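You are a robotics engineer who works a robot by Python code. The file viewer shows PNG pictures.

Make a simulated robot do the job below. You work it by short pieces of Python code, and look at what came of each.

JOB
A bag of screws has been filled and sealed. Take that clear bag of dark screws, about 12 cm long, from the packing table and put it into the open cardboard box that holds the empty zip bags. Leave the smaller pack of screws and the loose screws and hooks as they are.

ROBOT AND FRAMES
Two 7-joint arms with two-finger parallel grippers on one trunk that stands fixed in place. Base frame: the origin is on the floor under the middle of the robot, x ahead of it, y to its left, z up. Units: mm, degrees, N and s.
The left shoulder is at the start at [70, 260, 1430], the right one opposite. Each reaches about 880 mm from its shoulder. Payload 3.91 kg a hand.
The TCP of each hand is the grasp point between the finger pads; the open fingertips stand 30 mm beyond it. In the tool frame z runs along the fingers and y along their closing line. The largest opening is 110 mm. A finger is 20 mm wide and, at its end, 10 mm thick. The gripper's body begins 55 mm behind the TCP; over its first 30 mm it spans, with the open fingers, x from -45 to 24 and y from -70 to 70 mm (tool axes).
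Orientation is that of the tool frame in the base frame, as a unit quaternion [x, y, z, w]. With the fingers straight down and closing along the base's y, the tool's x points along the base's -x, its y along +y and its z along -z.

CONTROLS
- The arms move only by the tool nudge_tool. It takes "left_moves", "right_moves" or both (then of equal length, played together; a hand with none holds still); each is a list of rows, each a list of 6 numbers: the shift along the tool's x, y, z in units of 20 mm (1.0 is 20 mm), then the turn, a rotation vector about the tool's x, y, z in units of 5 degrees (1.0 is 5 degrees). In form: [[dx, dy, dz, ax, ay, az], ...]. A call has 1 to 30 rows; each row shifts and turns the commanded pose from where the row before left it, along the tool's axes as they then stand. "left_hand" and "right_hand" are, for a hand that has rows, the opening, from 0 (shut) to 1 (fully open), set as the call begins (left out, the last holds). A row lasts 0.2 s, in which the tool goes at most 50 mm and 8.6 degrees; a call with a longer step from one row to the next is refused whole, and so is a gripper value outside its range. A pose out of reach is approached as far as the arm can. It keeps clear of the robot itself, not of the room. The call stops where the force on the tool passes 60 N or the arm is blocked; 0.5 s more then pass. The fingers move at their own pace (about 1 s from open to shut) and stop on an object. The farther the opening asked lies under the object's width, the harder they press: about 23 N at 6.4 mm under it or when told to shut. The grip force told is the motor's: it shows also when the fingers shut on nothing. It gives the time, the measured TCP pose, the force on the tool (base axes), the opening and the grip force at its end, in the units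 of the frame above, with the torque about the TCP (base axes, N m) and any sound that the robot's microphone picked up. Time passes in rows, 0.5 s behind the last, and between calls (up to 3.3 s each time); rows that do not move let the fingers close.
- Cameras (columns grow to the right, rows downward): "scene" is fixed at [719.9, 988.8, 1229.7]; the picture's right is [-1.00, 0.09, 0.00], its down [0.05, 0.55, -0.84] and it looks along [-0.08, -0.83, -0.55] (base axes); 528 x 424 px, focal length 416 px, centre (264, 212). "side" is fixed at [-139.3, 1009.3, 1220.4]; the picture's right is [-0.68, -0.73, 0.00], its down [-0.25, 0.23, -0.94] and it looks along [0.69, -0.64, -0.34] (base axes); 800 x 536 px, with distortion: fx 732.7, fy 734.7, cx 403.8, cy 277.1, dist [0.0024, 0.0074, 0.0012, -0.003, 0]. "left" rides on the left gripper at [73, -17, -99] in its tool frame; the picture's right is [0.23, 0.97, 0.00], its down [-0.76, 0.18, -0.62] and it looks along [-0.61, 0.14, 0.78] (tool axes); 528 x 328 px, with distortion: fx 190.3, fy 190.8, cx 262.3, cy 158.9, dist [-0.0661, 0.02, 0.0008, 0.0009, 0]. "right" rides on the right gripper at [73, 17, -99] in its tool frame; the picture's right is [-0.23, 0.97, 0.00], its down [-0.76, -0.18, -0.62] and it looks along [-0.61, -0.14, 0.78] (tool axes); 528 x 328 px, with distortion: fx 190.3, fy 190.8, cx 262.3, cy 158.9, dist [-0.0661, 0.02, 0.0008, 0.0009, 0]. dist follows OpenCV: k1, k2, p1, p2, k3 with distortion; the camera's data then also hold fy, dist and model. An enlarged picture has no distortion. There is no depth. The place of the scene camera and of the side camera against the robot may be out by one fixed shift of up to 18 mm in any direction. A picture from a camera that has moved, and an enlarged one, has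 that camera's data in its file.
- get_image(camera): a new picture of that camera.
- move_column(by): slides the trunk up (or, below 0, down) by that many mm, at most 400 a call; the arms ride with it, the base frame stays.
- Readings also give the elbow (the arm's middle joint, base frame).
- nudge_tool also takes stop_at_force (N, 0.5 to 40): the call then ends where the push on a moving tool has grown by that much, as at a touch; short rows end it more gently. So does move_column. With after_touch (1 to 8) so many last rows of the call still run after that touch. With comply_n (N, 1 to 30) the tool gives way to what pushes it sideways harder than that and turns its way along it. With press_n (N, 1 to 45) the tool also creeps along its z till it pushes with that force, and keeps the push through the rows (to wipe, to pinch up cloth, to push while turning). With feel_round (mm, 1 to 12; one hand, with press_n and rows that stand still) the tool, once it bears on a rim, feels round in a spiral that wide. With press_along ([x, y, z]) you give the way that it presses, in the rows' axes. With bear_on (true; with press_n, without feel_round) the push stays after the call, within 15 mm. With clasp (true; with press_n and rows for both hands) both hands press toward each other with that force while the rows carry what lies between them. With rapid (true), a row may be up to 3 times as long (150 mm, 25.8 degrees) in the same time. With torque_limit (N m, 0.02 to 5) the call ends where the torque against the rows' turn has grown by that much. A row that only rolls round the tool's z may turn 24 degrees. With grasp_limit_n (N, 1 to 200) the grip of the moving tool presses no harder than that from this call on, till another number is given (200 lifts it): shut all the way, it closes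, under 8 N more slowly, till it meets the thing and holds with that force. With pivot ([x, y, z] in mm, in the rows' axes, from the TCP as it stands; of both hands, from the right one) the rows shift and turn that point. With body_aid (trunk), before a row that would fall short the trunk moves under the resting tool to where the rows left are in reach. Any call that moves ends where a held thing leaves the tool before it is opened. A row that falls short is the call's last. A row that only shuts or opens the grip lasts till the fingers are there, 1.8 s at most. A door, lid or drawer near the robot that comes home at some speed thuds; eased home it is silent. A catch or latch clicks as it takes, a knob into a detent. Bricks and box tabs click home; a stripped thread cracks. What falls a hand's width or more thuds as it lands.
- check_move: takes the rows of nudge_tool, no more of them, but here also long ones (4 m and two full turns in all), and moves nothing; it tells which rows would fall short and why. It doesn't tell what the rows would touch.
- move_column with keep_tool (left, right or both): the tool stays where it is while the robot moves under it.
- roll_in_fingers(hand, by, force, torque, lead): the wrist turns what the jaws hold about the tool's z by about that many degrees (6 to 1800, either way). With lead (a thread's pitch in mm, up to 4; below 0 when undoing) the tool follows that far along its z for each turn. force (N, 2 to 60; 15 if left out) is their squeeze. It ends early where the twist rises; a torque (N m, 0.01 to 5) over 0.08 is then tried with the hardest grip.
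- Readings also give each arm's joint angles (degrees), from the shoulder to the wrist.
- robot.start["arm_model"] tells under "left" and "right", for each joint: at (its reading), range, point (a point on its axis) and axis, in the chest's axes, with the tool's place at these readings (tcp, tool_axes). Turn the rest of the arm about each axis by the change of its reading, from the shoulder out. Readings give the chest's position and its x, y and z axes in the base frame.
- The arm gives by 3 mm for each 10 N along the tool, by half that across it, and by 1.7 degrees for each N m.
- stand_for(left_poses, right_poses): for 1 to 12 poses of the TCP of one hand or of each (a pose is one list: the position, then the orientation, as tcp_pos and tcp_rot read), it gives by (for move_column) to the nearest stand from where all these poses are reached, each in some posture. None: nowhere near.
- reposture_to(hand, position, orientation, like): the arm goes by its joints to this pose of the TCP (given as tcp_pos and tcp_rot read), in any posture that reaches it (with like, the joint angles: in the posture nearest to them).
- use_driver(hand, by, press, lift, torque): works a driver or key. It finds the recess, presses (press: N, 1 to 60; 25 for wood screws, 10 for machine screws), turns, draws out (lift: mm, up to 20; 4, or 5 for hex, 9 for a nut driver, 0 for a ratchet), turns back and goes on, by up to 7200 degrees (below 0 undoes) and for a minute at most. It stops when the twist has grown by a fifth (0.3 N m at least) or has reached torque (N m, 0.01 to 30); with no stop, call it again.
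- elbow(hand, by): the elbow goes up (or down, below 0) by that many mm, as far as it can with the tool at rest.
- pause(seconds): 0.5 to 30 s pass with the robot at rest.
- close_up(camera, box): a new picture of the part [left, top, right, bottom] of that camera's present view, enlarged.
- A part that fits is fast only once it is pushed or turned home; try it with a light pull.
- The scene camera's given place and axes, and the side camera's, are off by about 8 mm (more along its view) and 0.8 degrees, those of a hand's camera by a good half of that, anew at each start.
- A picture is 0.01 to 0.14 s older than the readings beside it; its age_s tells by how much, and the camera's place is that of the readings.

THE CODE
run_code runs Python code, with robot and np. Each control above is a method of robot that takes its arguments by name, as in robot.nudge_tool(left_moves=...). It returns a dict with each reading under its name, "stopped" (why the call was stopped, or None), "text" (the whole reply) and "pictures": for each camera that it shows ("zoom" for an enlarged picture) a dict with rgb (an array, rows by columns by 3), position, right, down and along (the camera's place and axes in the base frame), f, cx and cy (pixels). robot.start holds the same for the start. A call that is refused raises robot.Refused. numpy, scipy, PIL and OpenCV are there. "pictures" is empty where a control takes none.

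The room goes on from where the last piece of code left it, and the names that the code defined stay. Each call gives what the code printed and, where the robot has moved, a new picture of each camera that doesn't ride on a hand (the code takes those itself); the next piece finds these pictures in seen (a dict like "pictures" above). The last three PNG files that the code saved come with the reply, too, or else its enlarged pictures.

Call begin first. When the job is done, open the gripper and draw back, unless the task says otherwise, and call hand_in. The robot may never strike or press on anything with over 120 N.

Request:
begin()

```text
The code runs in /workdir/runs/start0.
time_s: 0.0
left_tcp_pos: [447.2, 348.9, 972.9]
left_tcp_rot: [0.0, 1.0, 0.0, 0.0]
left_contact_force: [0.0, 0.4, 0.1]
left_moment: [0.03, 0.0, 0.0]
left_opening: 109.9
left_grasp_force: 0.1
left_joint angles: [56.1, 48.6, -76.9, 98.7, -79.9, -23.4, 135.4]
left_elbow: [299.7, 521.6, 1285.0]
right_tcp_pos: [590.3, -97.3, 1017.2]
right_tcp_rot: [0.0, 1.0, 0.001, 0.001]
right_contact_force: [-0.8, 0.2, 0.5]
right_moment: [-0.01, -0.01, 0.0]
right_opening: 110.0
right_grasp_force: 0.0
right_joint angles: [33.8, -9.3, -16.7, 74.0, 5.8, -108.9, 13.4]
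right_elbow: [301.9, -191.0, 1136.3]
trunk travel left (down, up): [-940.0, 0.0]
chest position: [1.2, 0.4, 1430.4]
chest axes: [[1.0, -0.0002, -0.0002], [0.0002, 1.0, -0.0002], [0.0002, 0.0002, 1.0]]
at 0 s; pictures: scene, side
```

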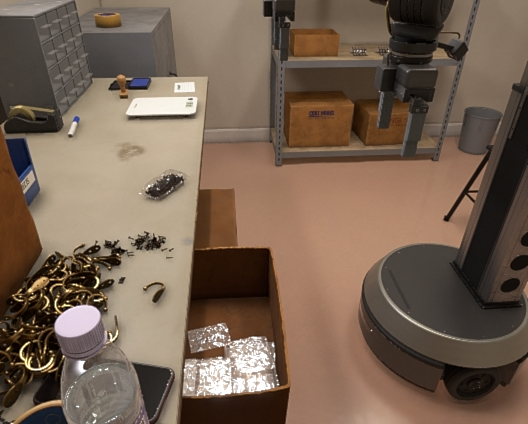

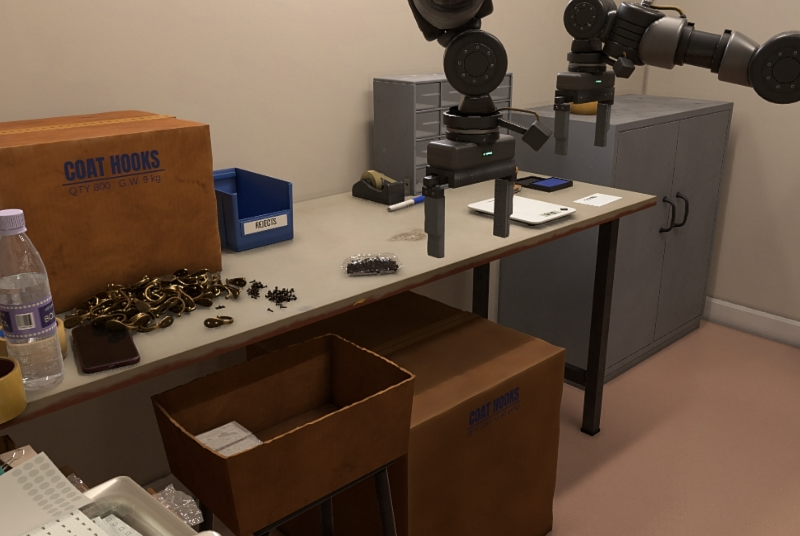

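```python
from PIL import Image
def save(p,name,scale=1):
    im=Image.fromarray(np.asarray(p['rgb']).astype(np.uint8))
    if scale!=1: im=im.resize((int(im.width*scale),int(im.height*scale)),Image.LANCZOS)
    im.save(name)
a=robot.close_up(camera='scene',box=[90,130,230,280]); 
b=robot.close_up(camera='side',box=[200,200,440,360])
print(a['text']); print(b['text'])
print({k:v for k,v in a['pictures']['zoom'].items() if k!='rgb'})
print({k:v for k,v in robot.start['pictures']['side'].items() if k!='rgb'})
print(robot.start.keys())
print(robot.start['arm_model'])
```

```text
2.83 times; it has an f, cx and cy of its own
3.34 times; it has an f, cx and cy of its own
{'position': array([ 719.9,  988.8, 1229.7]), 'right': array([-0.9956,  0.0936,  0.    ]), 'down': array([ 0.0515,  0.5472, -0.8354]), 'along': array([-0.0782, -0.8318, -0.5496]), 'f': 1175.0, 'cx': 558.0, 'cy': 231.8, 'age_s': 0.048}
{'position': array([-139.3, 1009.3, 1220.4]), 'right': array([-0.6827, -0.7307,  0.    ]), 'down': array([-0.2501,  0.2337, -0.9396]), 'along': array([ 0.6866, -0.6415, -0.3423]), 'f': 732.7, 'cx': 403.8, 'cy': 277.1, 'fy': 734.7, 'dist': array([ 0.0024,  0.0074,  0.0012, -0.003 ,  0.    ]), 'model': 'radial', 'age_s': 0.047}
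dict_keys(['stopped', 'text', 'time_s', 'left_tcp_pos', 'left_tcp_rot', 'left_contact_force', 'left_moment', 'left_opening', 'left_grasp_force', 'left_joint angles', 'left_elbow', 'right_tcp_pos', 'right_tcp_rot', 'right_contact_force', 'right_moment', 'right_opening', 'right_grasp_force', 'right_joint angles', 'right_elbow', 'trunk travel left (down, up)', 'chest position', 'chest axes', 'pictures', 'arm_model'])
{'left': {'at': [56.1, 48.64, -76.87, 98.71, -79.91, -23.4, 135.39], 'range': [[-66.0, 170.0], [-23.0, 147.0], [-147.0, 147.0], [2.0, 144.0], [-84.0, 84.0], [-115.0, 115.0], [-172.0, 172.0]], 'point': [[69.7, 187.5, 0.1], [69.7, 259.9, 0.1], [132.0, 345.1, -41.7], [300.1, 524.0, -146.0], [469.3, 370.0, -195.7], [447.4, 348.4, -266.8], [447.4, 348.4, -321.8]], 'axis': [[0.0, -1.0, -0.0002], [0.5576, -0.0001, 0.8301], [-0.5485, -0.7506, 0.3684], [-0.4015, -0.15, -0.9035], [-0.6532, -0.6446, 0.3973], [-0.7024, 0.7118, 0.0], [0.0, 0.0, 1.0]], 'slides': [False, False, False, False, False, False, False], 'tcp': [447.4, 348.4, -456.8], 'tool_axes': [[-1.0, -0.0001, 0.0], [-0.0001, 1.0, 0.0], [0.0, 0.0, -1.0]]}, 'right': {'at': [33.77, -9.26, -16.68, 74.01, 5.8, -108.9, 13.45], 'range': [[-66.0, 170.0], [-23.0, 147.0], [-147.0, 147.0], [2.0, 144.0], [-84.0, 84.0], [-115.0, 115.0], [-172.0, 172.0]], 'point': [[69.7, -188.0, 0.1], [69.7, -260.4, 0.0], [132.0, -242.1, -93.1], [301.3, -190.6, -292.7], [518.0, -114.8, -247.0], [589.4, -97.8, -221.9], [589.4, -97.7, -276.9]], 'axis': [[0.0, -1.0, -0.0002], [-0.8312, 0.0001, -0.556], [0.5488, 0.1611, -0.8203], [0.3244, -0.9454, 0.0313], [0.3152, 0.0768, -0.9459], [0.2325, -0.9726, -0.0015], [0.0002, 0.0016, -1.0]], 'slides': [False, False, False, False, False, False, False], 'tcp': [589.4, -97.5, -411.9], 'tool_axes': [[-1.0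, 0.0, -0.0002], [0.0, 1.0, 0.0016], [0.0002, 0.0016, -1.0]]}}
at 0 s; pictures: 002_zoom.png, 003_zoom.png
```

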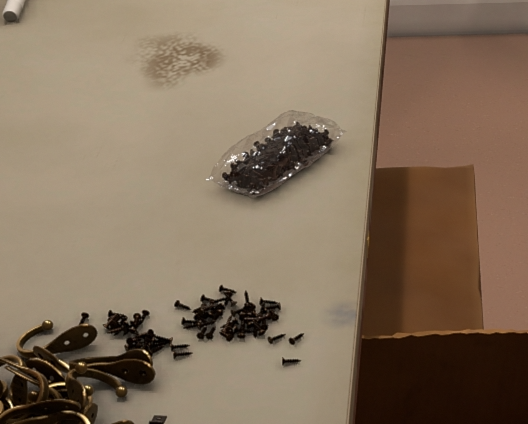

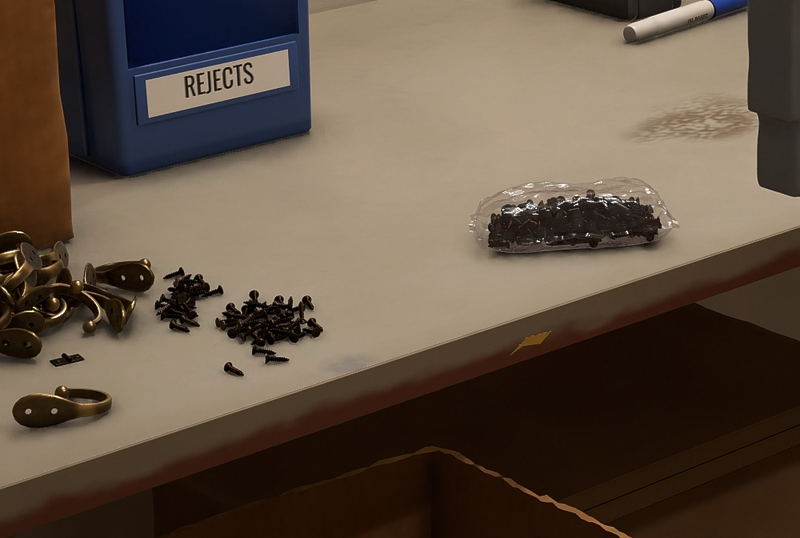

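```python
import cv2
from scipy.spatial.transform import Rotation as Rot
def ray(p,u,v):
    if 'dist' in p and p['dist'] is not None:
        K=np.array([[p['f'],0,p['cx']],[0,p.get('fy',p['f']),p['cy']],[0,0,1]])
        x,y=cv2.undistortPoints(np.array([[[u,v]]],float),K,np.array(p['dist']))[0,0]
    else:
        x=(u-p['cx'])/p['f']; y=(v-p['cy'])/p.get('fy',p['f'])
    d=x*np.array(p['right'])+y*np.array(p['down'])+np.array(p['along'])
    return np.array(p['position'],float), d/np.linalg.norm(d)
def tri(*rs):
    A=np.zeros((3,3));b=np.zeros(3)
    for o,d in rs:
        M=np.eye(3)-np.outer(d,d);A+=M;b+=M@o
    x=np.linalg.solve(A,b)
    return x.round(1),[round(float(np.linalg.norm(np.cross(x-o,d))),1) for o,d in rs]
def atz(p,u,v,z):
    o,d=ray(p,u,v); return (o+d*(z-o[2])/d[2]).round(1)
def proj(p,X):
    d=np.array(X,float)-p['position']
    c=np.array([d@p['right'],d@p['down'],d@p['along']])
    K=np.array([[p['f'],0,p['cx']],[0,p.get('fy',p['f']),p['cy']],[0,0,1]])
    dist=np.array(p['dist']) if p.get('dist') is not None else np.zeros(5)
    return cv2.projectPoints(c[None],np.zeros(3),np.zeros(3),K,dist)[0][0,0].round(1)
S0=robot.start['pictures']['scene'];D0=robot.start['pictures']['side']
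za=a['pictures']['zoom'];zb=b['pictures']['zoom']
print('bag',tri(ray(za,278,157),ray(zb,575,222)))
print('bag end1',tri(ray(za,208,179),ray(zb,470,226)))
print('bag end2',tri(ray(za,346,131),ray(zb,679,224)))
print('screw',tri(ray(za,291,362),ray(zb,233,369)))
print('hook',tri(ray(S0,156,293),ray(D0,217,322)))
print('table corner',tri(ray(S0,208,77),ray(D0,656,196)))
print('box corner a',tri(ray(S0,270,249),ray(D0,414,376)))
print('box corner b',tri(ray(S0,289,388),ray(D0,228,458)))
print('box corner c',tri(ray(S0,184,400),ray(D0,153,397)))
print('box corner d',tri(ray(S0,193,249),ray(D0,331,334)))
l=robot.get_image(camera='left');r=robot.get_image(camera='right')
save(l['pictures']['left'],'l.png',2);save(r['pictures']['right'],'r.png',2)
c=robot.close_up(camera='scene',box=[160,230,320,424]); save(c['pictures']['zoom'],'c.png',1.5)
```

```text
bag (array([866.8, 150.6, 761.6]), [0.0, 0.0])
bag end1 (array([916.9, 185.1, 759.1]), [4.5, 4.5])
bag end2 (array([814.1, 118.6, 765.8]), [0.4, 0.4])
screw (array([833.7, 402.8, 753.5]), [1.1, 1.1])
hook (array([846.3, 493. , 755.7]), [1.9, 1.9])
table corner (array([ 787.2, -769.7,  755.2]), [4.2, 4.2])
box corner a (array([638.1, 261.4, 652.2]), [2.4, 2.4])
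box corner b (array([644.9, 603.9, 649.2]), [2.3, 2.3])
box corner c (array([799.7, 633.6, 689.5]), [3.6, 3.6])
box corner d (array([803. , 301.5, 690.1]), [2.3, 2.3])
at 0 s; pictures: l.png, r.png, c.png
```

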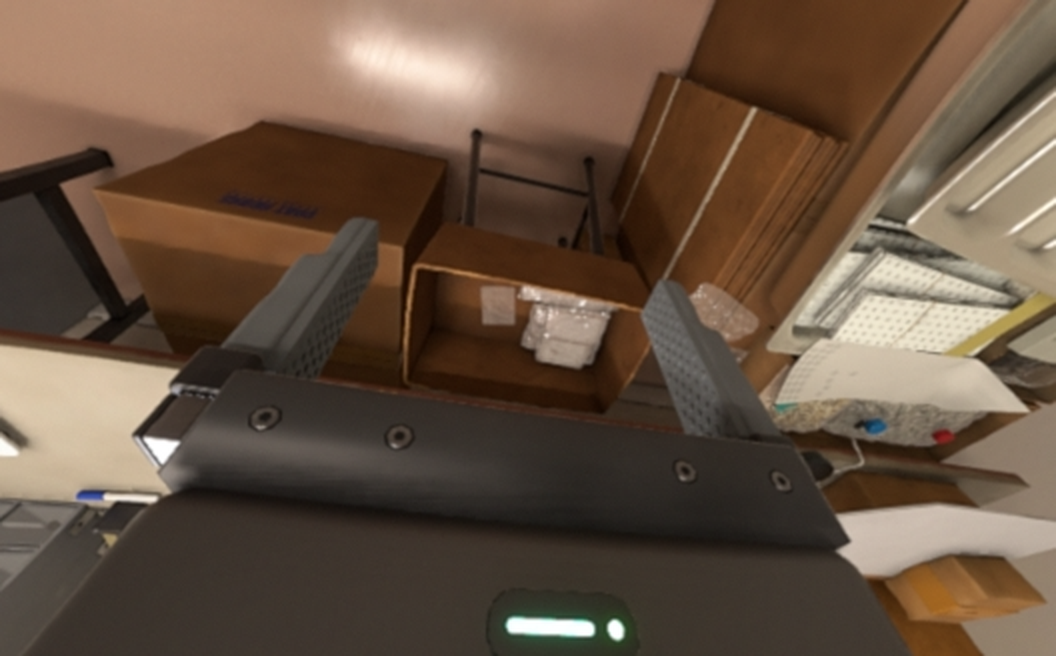

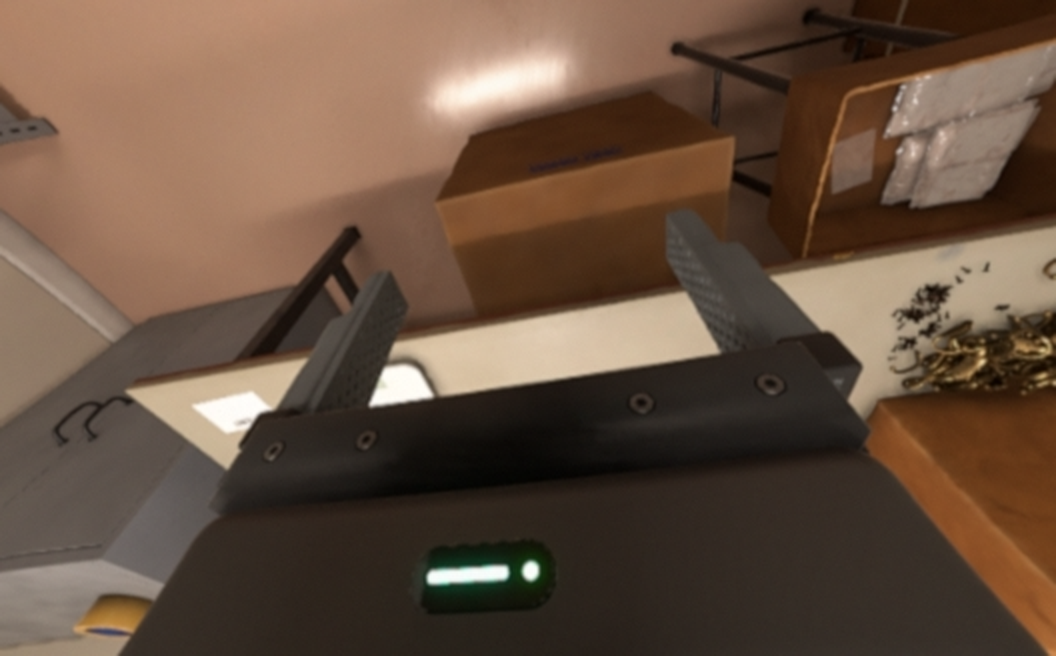

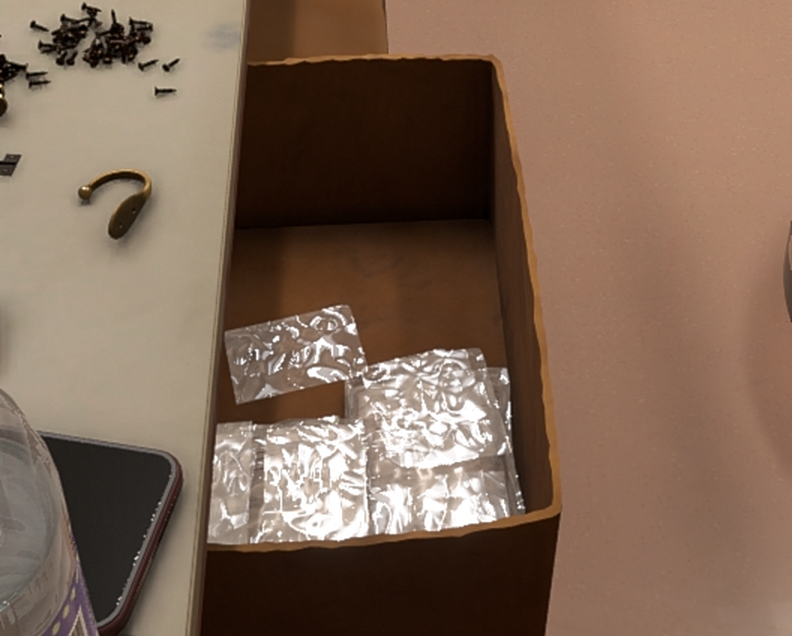

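```python
R0=Rot.from_quat([0,1,0,0])
def ori(yaw,tilt,roll=0):
    # yaw about base z, tilt: fingers lean forward (toward yaw direction), about tool y ; roll about tool x
    return Rot.from_euler('z',yaw,degrees=True)*Rot.from_euler('y',-tilt,degrees=True)*Rot.from_euler('x',roll,degrees=True)*R0
print(ori(33,30).as_matrix().round(2))
for hand in ['left','right']:
  for tilt in [0,15,25,35,45,55]:
    q=ori(33,tilt).as_quat()
    pose=[866,151,775]+list(q)
    try:
        r=robot.stand_for(**{hand+'_poses':[pose]})
        print(hand,tilt,r['text'])
    except robot.Refused as e: print(hand,tilt,'ref',e)
```

```text
[[-0.73 -0.54  0.42]
 [-0.47  0.84  0.27]
 [-0.5   0.   -0.87]]
left 0 by: None
left 15 by: None
left 25 by: None
left 35 by: None
left 45 by: None
left 55 by: None
right 0 by: None
right 15 by: None
right 25 by: None
right 35 by: None
right 45 by: None
right 55 by: None
at 0 s; pictures: scene, side
```

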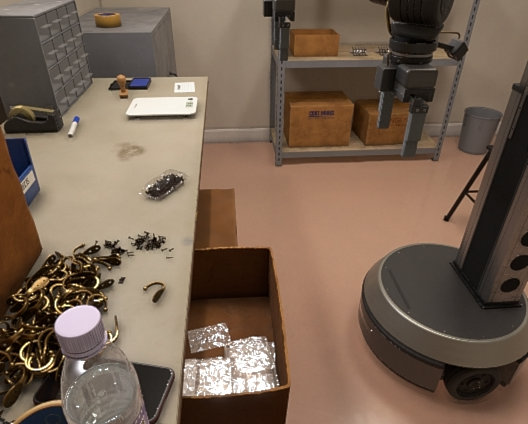

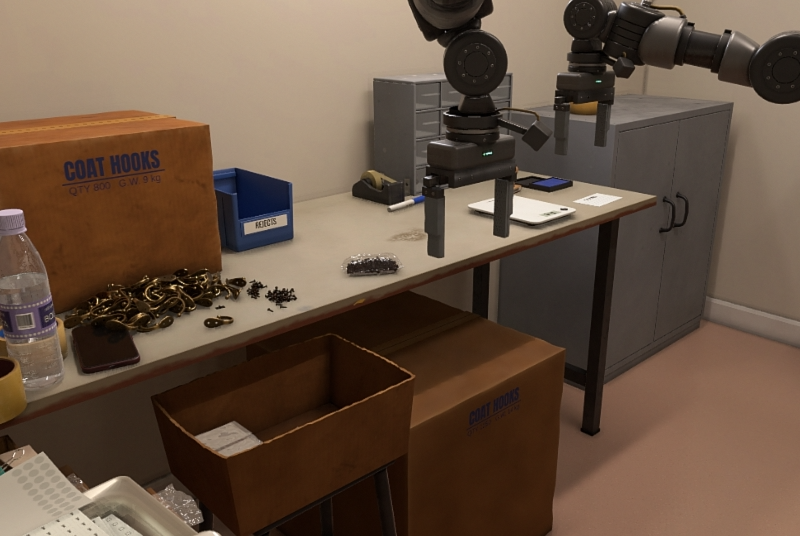

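```python
c=robot.close_up(camera='scene',box=[0,50,230,230]); save(c['pictures']['zoom'],'c1.png',1.5)
c=robot.close_up(camera='scene',box=[0,220,230,424]); save(c['pictures']['zoom'],'c2.png',1.5)
c=robot.close_up(camera='side',box=[0,240,440,536]); save(c['pictures']['zoom'],'c3.png',1.5)
```

```text
at 0 s; pictures: c1.png, c2.png, c3.png
```

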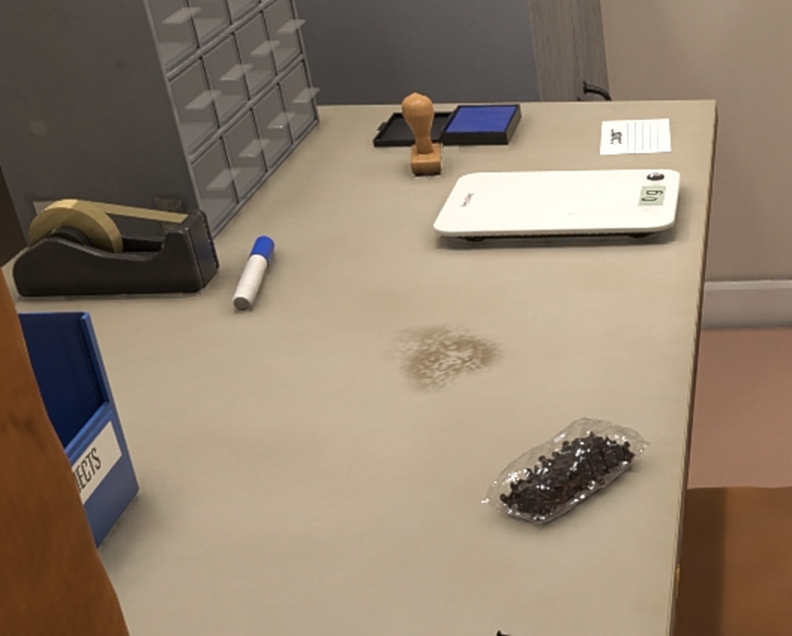

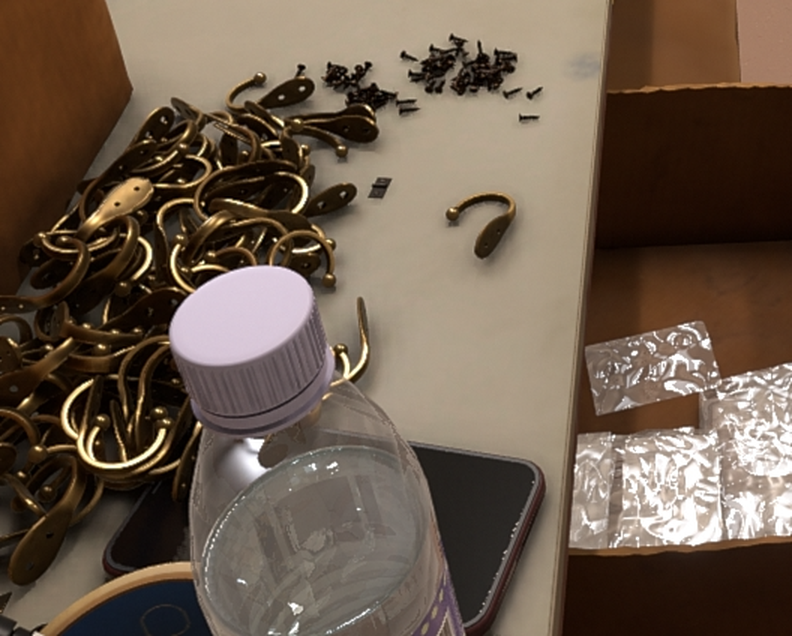

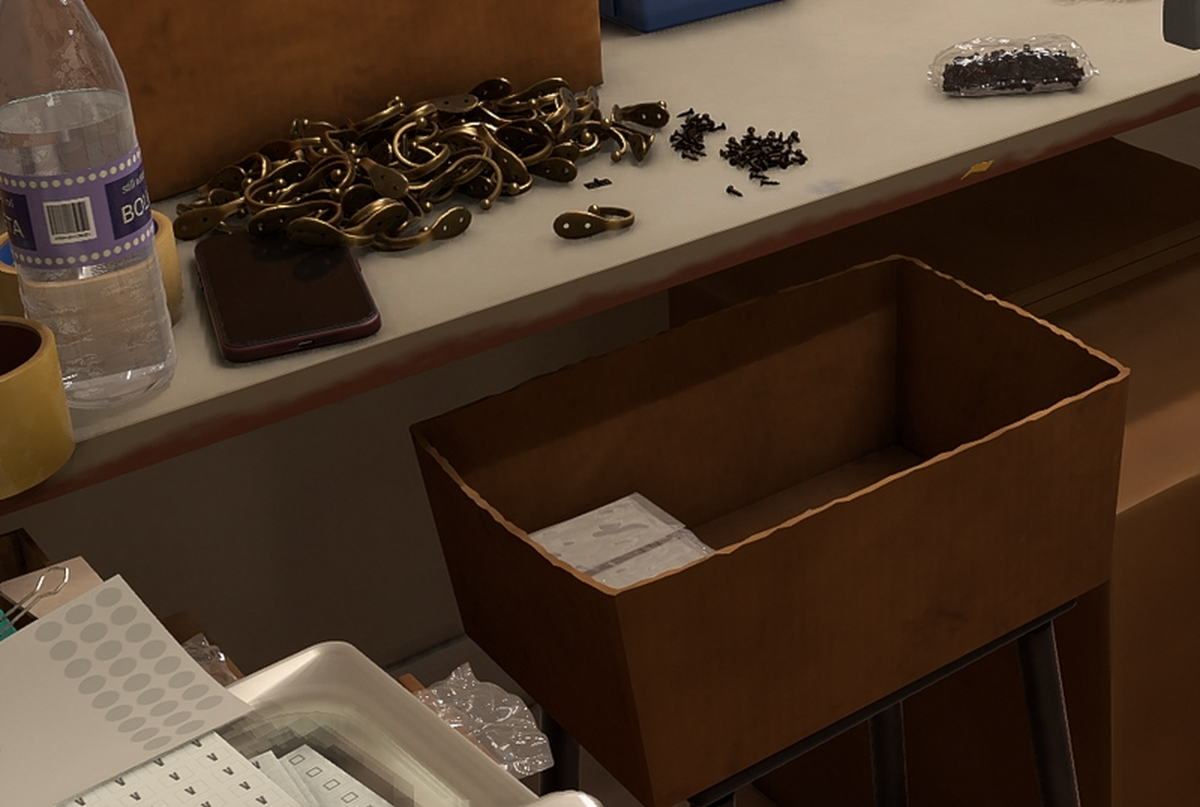

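```python
from scipy.optimize import least_squares
AM=robot.start['arm_model']
def fk(hand,q,chest=(1.2,0.4,1430.4),allp=False):
    m=AM[hand];R=np.eye(3);t=np.zeros(3);pts=[]
    for i in range(7):
        ax=np.array(m['axis'][i]);ax=ax/np.linalg.norm(ax);p=np.array(m['point'][i])
        pts.append(R@p+t+chest)
        Ri=Rot.from_rotvec(ax*np.radians(q[i]-m['at'][i])).as_matrix()
        t=R@(p-Ri@p)+t;R=R@Ri
    P=R@np.array(m['tcp'])+t+chest;Q=R@np.array(m['tool_axes']).T
    return (P,Q,np.array(pts)) if allp else (P,Q)
print(fk('left',AM['left']['at']))
# max reach 
def ik(hand,P,Rm,cz=None,q0=None,n=10,seed=0,margin=3):
    rng=np.random.default_rng(seed);rg=np.array(AM[hand]['range']);lo=rg[:,0]+margin;hi=rg[:,1]-margin
    out=[]
    for k in range(n):
        q=rng.uniform(lo,hi) if (q0 is None or k>0) else np.clip(q0,lo+.01,hi-.01)
        def f(x):
            p,Q=fk(hand,x[:7],(1.2,0.4,x[7] if cz is None else cz))
            return np.r_[p-P,Rot.from_matrix(Q@Rm.T).as_rotvec()*300]
        s=least_squares(f,np.r_[q,1100],bounds=(np.r_[lo,490],np.r_[hi,1430]),x_scale=[1]*7+[10],max_nfev=60)
        out.append((round(float(np.linalg.norm(s.fun)),1),s.x.round(1)))
    out.sort(key=lambda a:a[0]);return out
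import time
t=time.time()
for yaw in [33,0]:
  for tilt in [0,20,35,50,65]:
    o=ik('left',np.array([866,151,775]),ori(yaw,tilt).as_matrix(),n=4)
    print(yaw,tilt,o[0])
print(time.time()-t)
```

```text
(array([448.6, 348.8, 973.6]), array([[-1.e+00, -1.e-04,  0.e+00],
       [-1.e-04,  1.e+00,  0.e+00],
       [ 0.e+00,  0.e+00, -1.e+00]]))
33 0 (122.4, array([  93.7,   -9.3,  144. ,   19. ,   50.2,   45.7,  -89.7, 1027.2]))
33 20 (66.5, array([  93.1,  -12.4,  144. ,   14.5,   32.2,   51.7, -100.2,  993.9]))
33 35 (31.0, array([  93.1,  -15. ,  144. ,   10.9,   15. ,   55.1, -111.6,  948.2]))
33 50 (7.2, array([ 9.360e+01, -1.870e+01,  1.391e+02,  1.040e+01,  2.000e-01,
        5.320e+01, -1.193e+02,  8.968e+02]))
33 65 (0.1, array([  81.9,  -19.9,  125. ,    5.1,  -14.4,   46.8, -117.4,  948. ]))
0 0 (121.5, array([  95.6,   -6. , -144. ,   20.8,  -49.8,   46.9,  139.7, 1011.7]))
0 20 (57.8, array([  93.5,   -9.4,  144. ,   15.2,   40. ,   41.1, -127.4,  996.4]))
0 35 (3.5, array([ 85.3,  -8.5,  -7. ,  10.4,   0. , -60.9,  11. , 929.9]))
0 50 (0.0, array([  72.9,    4.3,  -51.4,   34. ,  -27.9,  -42. ,   68. , 1013.4]))
0 65 (0.0, array([  63.8,   -8.8,  -30. ,    5.1,    8.3,   -8.3,   29. , 1129.4]))
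12.625115394592285
at 0 s; pictures: none, as the robot has not moved
```

```python
for n,uv in [('a',(414,376)),('b',(226,458)),('c',(151,396)),('d',(330,334))]:
    print(n,atz(D0,*uv,650))
d=atz(D0,330,334,650)
o,dd=ray(D0,329.3,404); 
for z in [520,510,500,490,480]: print(z,atz(D0,329.3,404,z),atz(S0,160+490/4.95,230+220/4.95*1.0,z), atz(S0,160+490/3.3/1.0*0.667,230+220/3.28,z))
print('edge',[atz(S0,*uv,752) for uv in [(208,77),(199,200),(182,410)]])
c=robot.close_up(camera='side',box=[380,0,660,280]); Z1=c['pictures']['zoom'];save(Z1,'c1.png',1.5); print(Z1['rgb'].shape)
c=robot.close_up(camera='scene',box=[330,0,500,170]); Z2=c['pictures']['zoom'];save(Z2,'c2.png',2);print(Z2['rgb'].shape)
for y in (-60,60): print(proj(Z1,[447.2,348.9+y,942.9])*1.5,proj(Z2,[447.2,348.9+y,942.9])*2, proj(Z1,[590.3,-97.3+y,987.2])*1.5)
```

```text
a [643.7 254.5 650. ]
b [647.4 603.6 650. ]
c [878.3 601.8 650. ]
d [872.2 253.4 650. ]
520 [850.4 277.4 520. ] [658.4 199.6 520. ] [665.  278.7 520. ]
510 [864.6 266.9 510. ] [657.6 188.5 510. ] [664.2 268.7 510. ]
500 [878.7 256.5 500. ] [656.7 177.3 500. ] [663.4 258.7 500. ]
490 [892.8 246.  490. ] [655.8 166.2 490. ] [662.6 248.7 490. ]
480 [907.  235.6 480. ] [655.  155.1 480. ] [661.9 238.7 480. ]
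edge [array([ 787.2, -765.6,  752. ]), array([789., 205., 752.]), array([791.9, 691.5, 752. ])]
(538, 800, 3)
(424, 528, 3)
[540.75 678.6 ] [336.  628.6] [826.2 423.3]
[355.2 735.3] [456.  769.8] [713.1 447.6]
at 0 s; pictures: c1.png, c2.png
```

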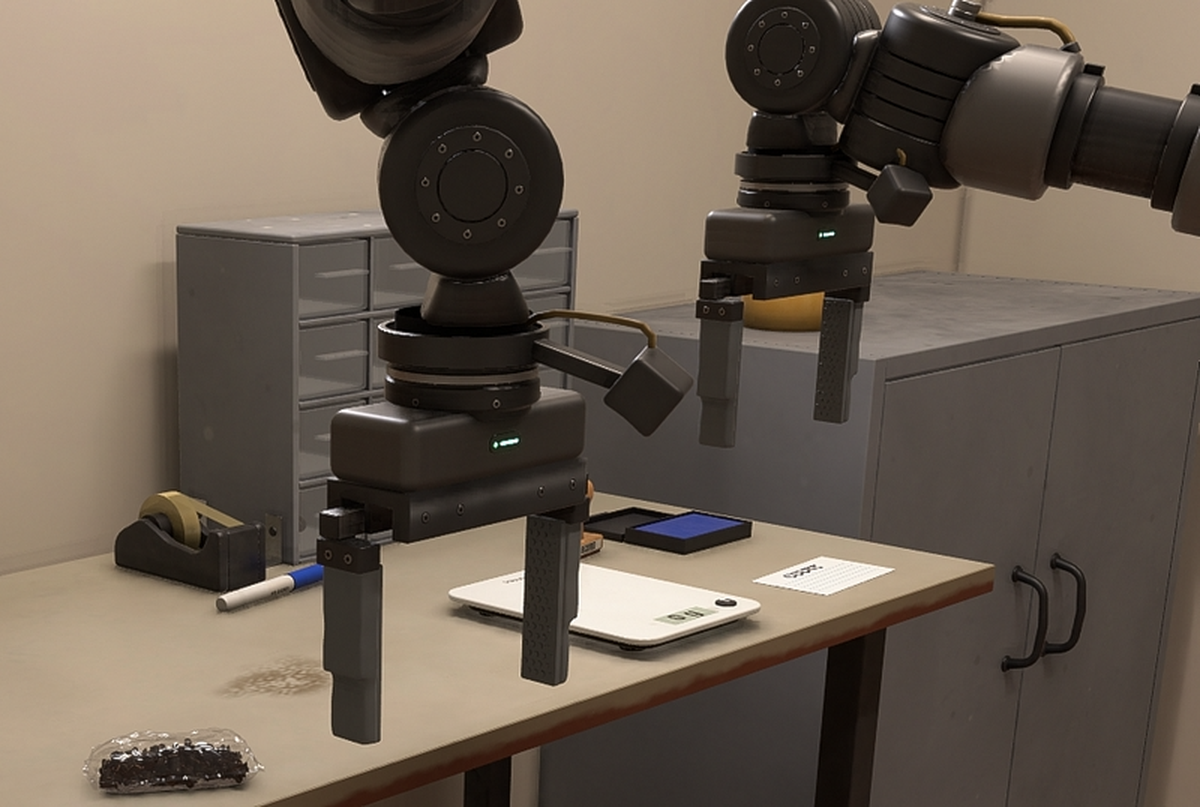

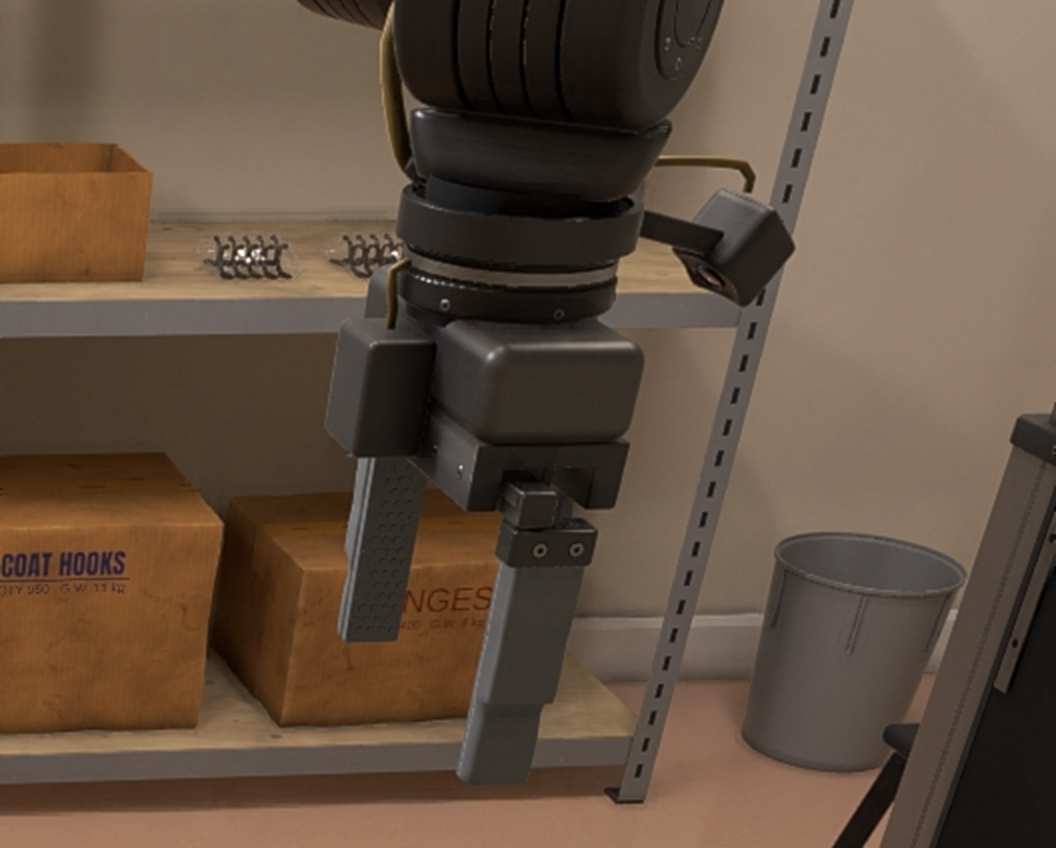

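```python
ST=dict(robot.start)
def upd(r):
    global ST
    for k,v in r.items():
        if k not in('pictures','text'): ST[k]=v
    return r
def cur(h): return np.array(ST[h+'_tcp_pos'],float),Rot.from_quat(ST[h+'_tcp_rot'])
def rows_for(P0,Q0,P1,Q1,step=25,astep=6,n=None):
    P1=np.array(P1,float);rv=(Q0.inv()*Q1).as_rotvec()
    if n is None: n=max(1,int(np.ceil(np.linalg.norm(P1-P0)/step)),int(np.ceil(np.degrees(np.linalg.norm(rv))/astep)))
    rows=[];Q=Q0
    for i in range(n):
        d=Q.inv().apply((P1-P0)/n)/20
        rows.append([float(x) for x in np.r_[d,np.degrees(rv)/n/5]]);Q=Q*Rot.from_rotvec(rv/n)
    return rows
def show(h='left'):
    print(h,'pos',ST[h+'_tcp_pos'],'F',ST[h+'_contact_force'],'M',ST[h+'_moment'],'open',ST[h+'_opening'],'grip',ST[h+'_grasp_force'],'q',ST[h+'_joint angles'],'elbow',ST[h+'_elbow'],'chest',ST['chest position'],'stopped',ST['stopped'])
def goto(h,P,Q=None,step=25,astep=6,check=False,**kw):
    P0,Q0=cur(h)
    rows=rows_for(P0,Q0,P,Q0 if Q is None else Q,step,astep)
    if check:
        print(robot.check_move(**{h+'_moves':rows})['text']);return
    r=upd(robot.nudge_tool(**{h+'_moves':rows},**kw));show(h);return r
def orf(yaw,tilt,roll=0): return ori(yaw,tilt,roll)*Rot.from_euler('z',180,degrees=True)
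goto('right',[430,-280,1080],check=True)
print(robot.check_move(left_moves=[[0,0,0,0,0,1.5]]*24)['text'])
for yaw in [0,10,20,30]:
  for tilt in [40,45,50,55,60]:
    o=ik('left',np.array([865,145,778]),orf(yaw,tilt).as_matrix(),q0=np.array([72.9,4.3,-51.4,34,-27.9,-42,-112]),n=1)
    print(yaw,tilt,o[0][0],o[0][1].tolist())
```

```text
right hand would fall short: row 2, 3, 4, 5, 6, 7, 8, 9, 10, 11 (row 2: the arm would meet the robot's body; short by 9.0 mm and 0.0 degrees; another posture of the arm reaches the last pose; with body_aid the robot looks for a place from which the rows are in reach)
every row is in reach
0 40 15.5 [75.6, 1.0, -42.4, 26.7, -34.7, -46.9, -116.1, 1017.7]
0 45 6.5 [74.1, 2.1, -47.5, 29.5, -31.1, -43.7, -114.0, 1021.5]
0 50 3.2 [70.9, 3.9, -53.0, 34.1, -25.1, -41.0, -112.2, 1039.3]
0 55 0.0 [70.6, 6.3, -60.7, 38.7, -21.7, -39.0, -106.4, 1035.6]
0 60 4.2 [68.2, 7.3, -58.8, 42.8, -14.6, -40.1, -112.1, 1023.7]
10 40 0.0 [86.6, -8.0, -28.6, 8.3, -17.2, -55.4, -133.1, 935.4]
10 45 8.5 [74.8, -0.1, -48.8, 28.8, -27.2, -51.1, -107.9, 1013.4]
10 50 3.3 [72.7, 1.1, -54.1, 32.2, -21.9, -49.2, -106.7, 1023.6]
10 55 0.0 [71.8, 3.3, -56.1, 39.1, -18.3, -51.6, -106.7, 1001.2]
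10 60 0.0 [67.5, 3.5, -60.8, 39.9, -6.4, -48.0, -110.5, 1034.0]
20 40 5.7 [85.6, -11.0, -25.4, 10.4, 0.0, -62.6, -139.7, 922.6]
20 45 0.0 [86.0, -9.4, -41.6, 9.1, -17.6, -55.5, -115.5, 938.0]
20 50 9.2 [74.3, -1.4, -55.3, 30.5, -19.6, -57.0, -100.7, 1008.2]
20 55 3.5 [73.7, -0.8, -59.7, 32.8, -14.8, -56.8, -100.5, 1002.4]
20 60 2.8 [72.0, 0.5, -65.4, 36.3, -8.7, -56.6, -100.0, 1007.6]
30 40 17.3 [85.9, -11.9, -31.3, 10.4, 0.0, -66.7, -128.2, 921.3]
30 45 26.7 [75.5, -3.5, -51.4, 27.6, -21.1, -64.2, -95.4, 1006.2]
30 50 17.9 [76.6, -4.0, -55.1, 28.1, -17.8, -64.7, -96.0, 985.4]
30 55 11.3 [77.1, -4.0, -59.2, 29.3, -14.1, -65.1, -96.3, 969.3]
30 60 0.0 [86.9, -6.4, -62.6, 23.5, -23.2, -64.5, -89.4, 878.0]
at 0 s; pictures: scene, side
```

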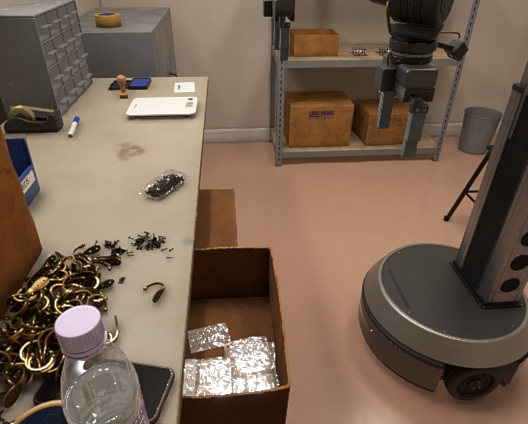

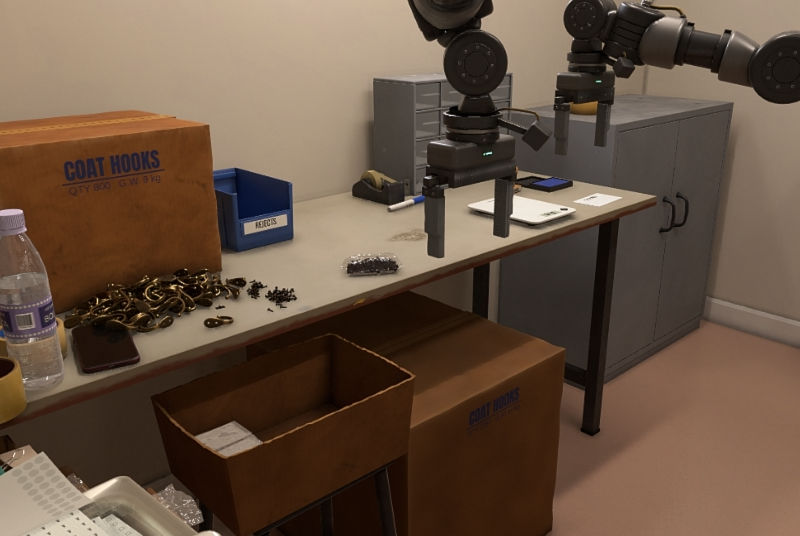

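```python
goto('right',[500,-330,1100],ori(0,30),check=True)
goto('right',[480,-330,1060],ori(0,40),check=True)
for yaw in [0,10,20,30]:
  print(yaw,[(tilt,robot.stand_for(left_poses=[[865,145,778]+list(orf(yaw,tilt).as_quat())])['text']) for tilt in [40,45,50,55,60,65]])
```

```text
right hand would fall short: row 5, 6, 7, 8, 9, 10, 11 (row 5: the arm would meet the robot's body; short by 22.0 mm and 3.0 degrees; another posture of the arm reaches the last pose; with body_aid the robot looks for a place from which the rows are in reach)
right hand would fall short: row 11 (row 11: the arm would meet the robot's body; short by 22.0 mm and 3.0 degrees; another posture of the arm reaches the last pose; with body_aid the robot looks for a place from which the rows are in reach)
0 [(40, 'by: None'), (45, 'by: None'), (50, 'by: None'), (55, 'by: -500.0'), (60, 'by: -500.0'), (65, 'by: -500.0')]
10 [(40, 'by: None'), (45, 'by: None'), (50, 'by: None'), (55, 'by: None'), (60, 'by: -500.0'), (65, 'by: -500.0')]
20 [(40, 'by: None'), (45, 'by: None'), (50, 'by: None'), (55, 'by: None'), (60, 'by: None'), (65, 'by: None')]
30 [(40, 'by: None'), (45, 'by: None'), (50, 'by: None'), (55, 'by: None'), (60, 'by: None'), (65, 'by: None')]
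at 0 s; pictures: scene, side
```

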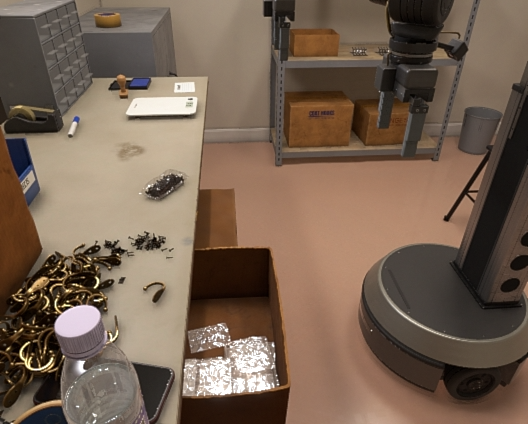

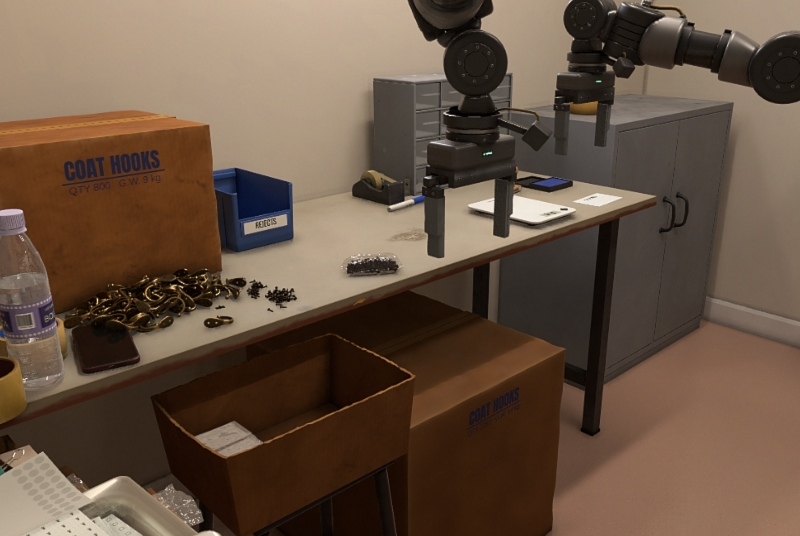

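```python
for P,Q in [([520,-330,1100],ori(0,60)),([500,-380,1100],ori(-20,60)),([480,-450,1120],ori(-35,60)),([540,-300,1100],ori(0,50))]:
    goto('right',P,Q,check=True)
print('carton',tri(ray(S0,234,189),ray(D0,565,350)))
```

```text
every row is in reach
every row is in reach
every row is in reach
right hand would fall short: row 9 (row 9: the arm would meet the robot's body; short by 17.0 mm and 4.0 degrees; another posture of the arm reaches the last pose; with body_aid the robot looks for a place from which the rows are in reach)
carton (array([ 706.4, -278.5,  498.1]), [2.3, 2.3])
at 0 s; pictures: scene, side
```

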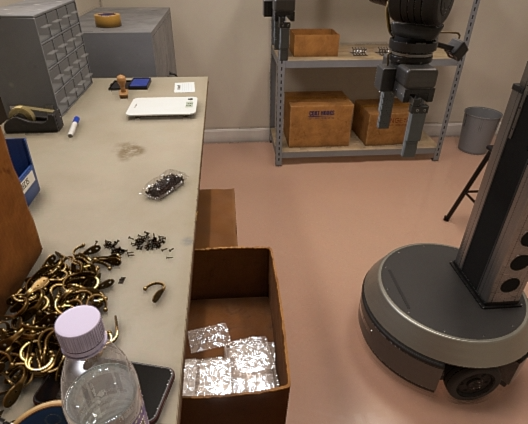

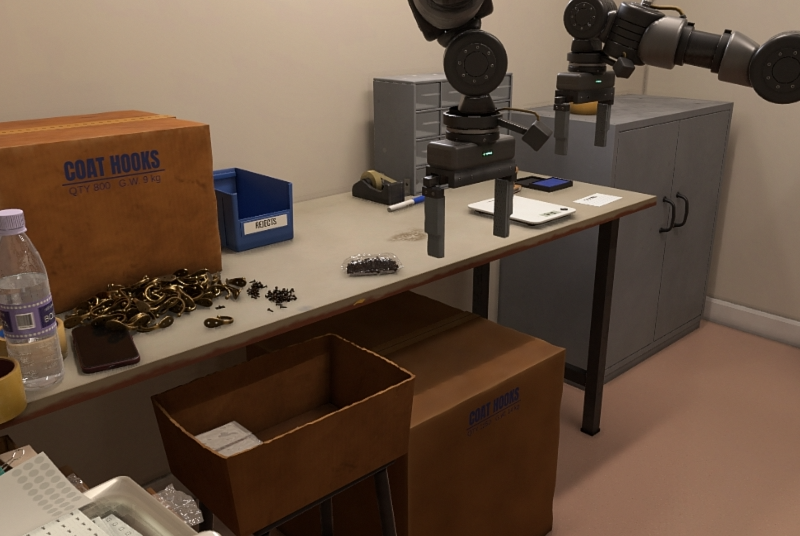

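```python
goto('right',[520,-330,1100],ori(0,60))
upd(robot.nudge_tool(left_moves=[[0,0,0,0,0,1.5]]*24));show()
goto('left',[700,220,1100],orf(0,50),check=True)
```

```text
right pos [518.7, -330.8, 1102.6] F [0.4, 0.4, 0.7] M [-0.02, 0.03, -0.01] open 110.0 grip 0.1 q [5.5, -6.7, 35.1, 125.1, -59.5, -61.4, 29.2] elbow [133.2, -235.5, 1054.1] chest [1.0, 1.7, 1429.9] stopped None
left pos [448.5, 349.2, 973.0] F [-0.8, -0.3, -0.3] M [-0.04, -0.01, 0.0] open 109.9 grip 0.0 q [74.5, 48.2, -107.8, 101.3, -62.7, -15.7, -39.3] elbow [329.5, 523.0, 1345.0] chest [0.2, 0.3, 1430.2] stopped None
every row is in reach
at 9 s; pictures: scene, side
```

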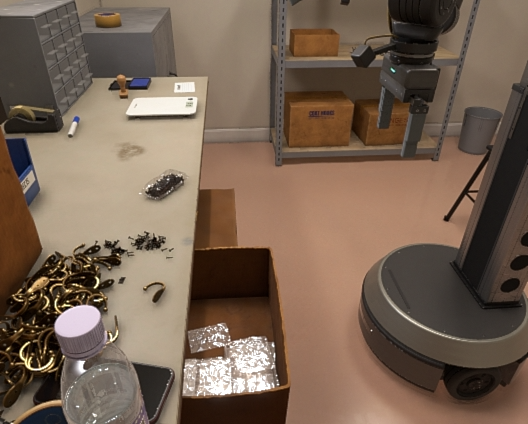

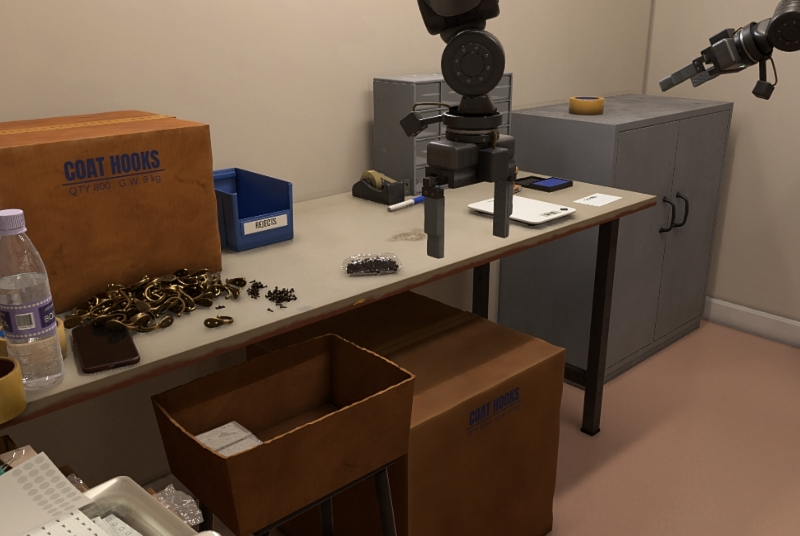

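```python
goto('left',[700,220,1220],orf(0,52))
upd(robot.move_column(by=-300));show();show('right')
l=robot.get_image(camera='left');L1=l['pictures']['left'];save(L1,'l.png',2)
```

```text
left pos [701.8, 219.4, 1218.6] F [0.7, -0.4, 0.2] M [-0.01, 0.0, -0.01] open 109.9 grip 0.1 q [91.2, 33.6, -97.7, 96.4, -53.2, -43.9, -39.2] elbow [398.7, 443.7, 1433.0] chest [0.1, 0.3, 1430.3] stopped None
left pos [701.4, 220.4, 918.8] F [-0.7, -1.1, 0.0] M [-0.04, 0.01, 0.01] open 109.9 grip 0.0 q [91.4, 33.6, -98.4, 96.4, -52.6, -43.8, -39.1] elbow [400.4, 443.1, 1134.2] chest [0.3, 0.8, 1131.0] stopped None
right pos [518.9, -331.8, 802.3] F [-0.3, -0.4, -0.1] M [-0.02, 0.0, -0.01] open 110.0 grip 0.1 q [5.5, -7.2, 35.5, 124.7, -58.8, -61.2, 27.8] elbow [131.7, -230.5, 756.9] chest [0.3, 0.8, 1131.0] stopped None
at 17 s; pictures: scene, side, l.png
```

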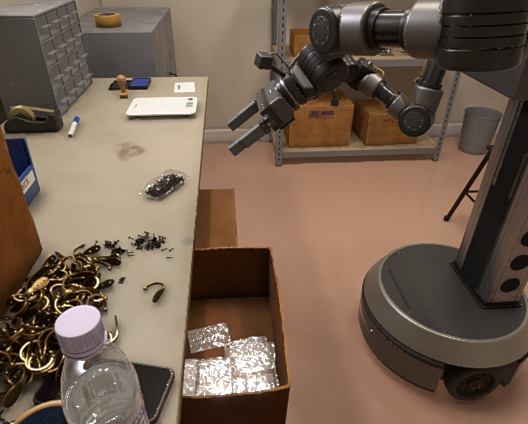

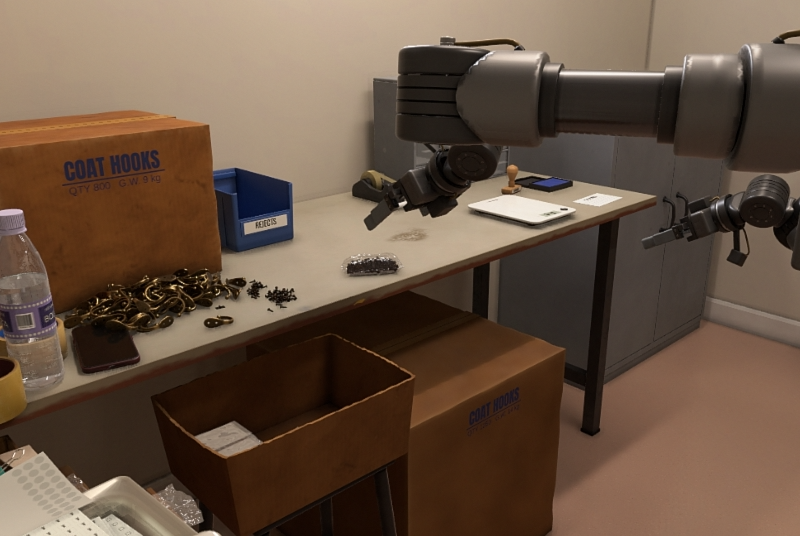

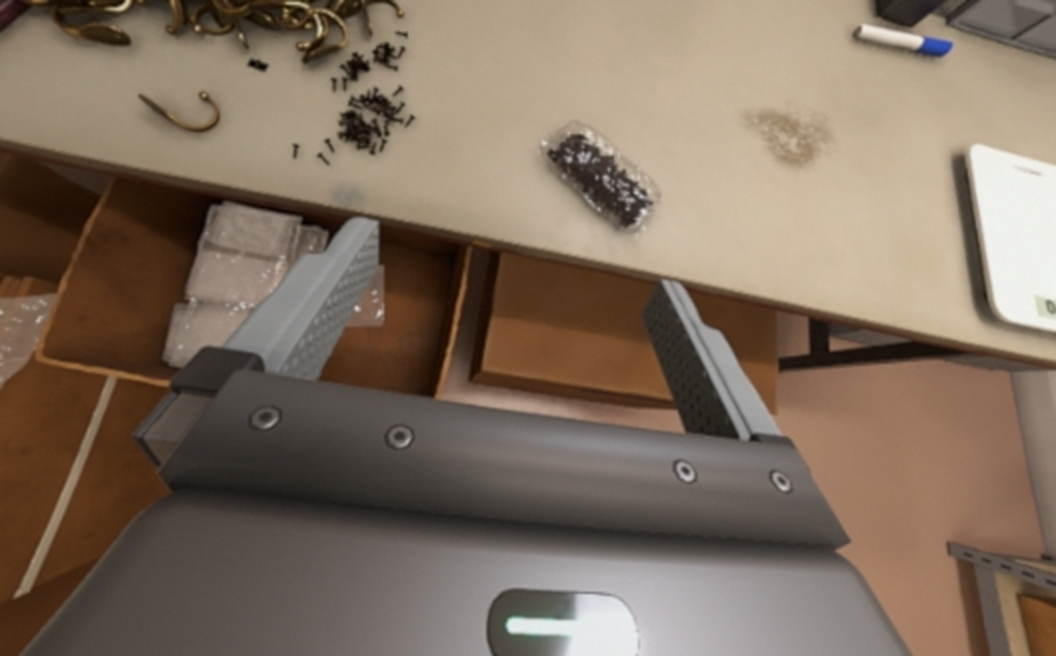

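```python
print('bag',atz(L1,300,89,765),tri(ray(L1,300,89),ray(za,278,157),ray(zb,575,222)))
print('screw',atz(L1,148,75.5,752),tri(ray(L1,148,75.5),ray(za,291,362),ray(zb,233,369)))
print('edge',[atz(L1,u/2,v/2,750) for u,v in [(0,139),(300,201),(600,263),(900,325)]])
print('rim',[atz(L1,u/2,v/2,650) for u,v in [(39,355),(110,180),(472,246),(440,395),(165,383)]])
c=robot.close_up(camera='left',box=[245,40,365,135]); ZL1=c['pictures']['zoom'];save(ZL1,'c1.png',2);print(ZL1['rgb'].shape)
upd(robot.move_column(by=-170,keep_tool='left'));show();show('right')
```

```text
bag [869.6 148.5 765. ] (array([869.1, 148.3, 761.3]), [2.6, 2.2, 0.8])
screw [839.8 393.3 752. ] (array([838.9, 396.6, 749.5]), [3.1, 4.0, 3.1])
edge [array([799.4, 582.2, 750. ]), array([799.5, 379.2, 750. ]), array([799.7, 135.9, 750. ]), array([ 805.4, -188.8,  750. ])]
rim [array([653.1, 599.1, 650. ]), array([826.4, 607.7, 650. ]), array([832.9, 245.8, 650. ]), array([673.7, 249.2, 650. ]), array([645. , 494.9, 650. ])]
(328, 528, 3)
left pos [702.4, 219.7, 915.9] F [-0.4, 0.8, -0.4] M [0.0, 0.03, 0.01] open 109.9 grip 0.1 q [108.0, 31.5, -90.8, 94.3, -72.5, -29.4, -31.4] elbow [391.7, 428.1, 1065.3] chest [0.2, -1.1, 960.8] stopped None
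right pos [518.6, -331.8, 632.0] F [0.4, 0.8, -0.8] M [0.03, 0.03, -0.01] open 110.0 grip 0.1 q [5.5, -7.2, 35.3, 124.6, -58.5, -61.1, 27.7] elbow [132.5, -233.3, 587.7] chest [0.2, -1.1, 960.8] stopped None
at 21 s; pictures: scene, side, c1.png
```

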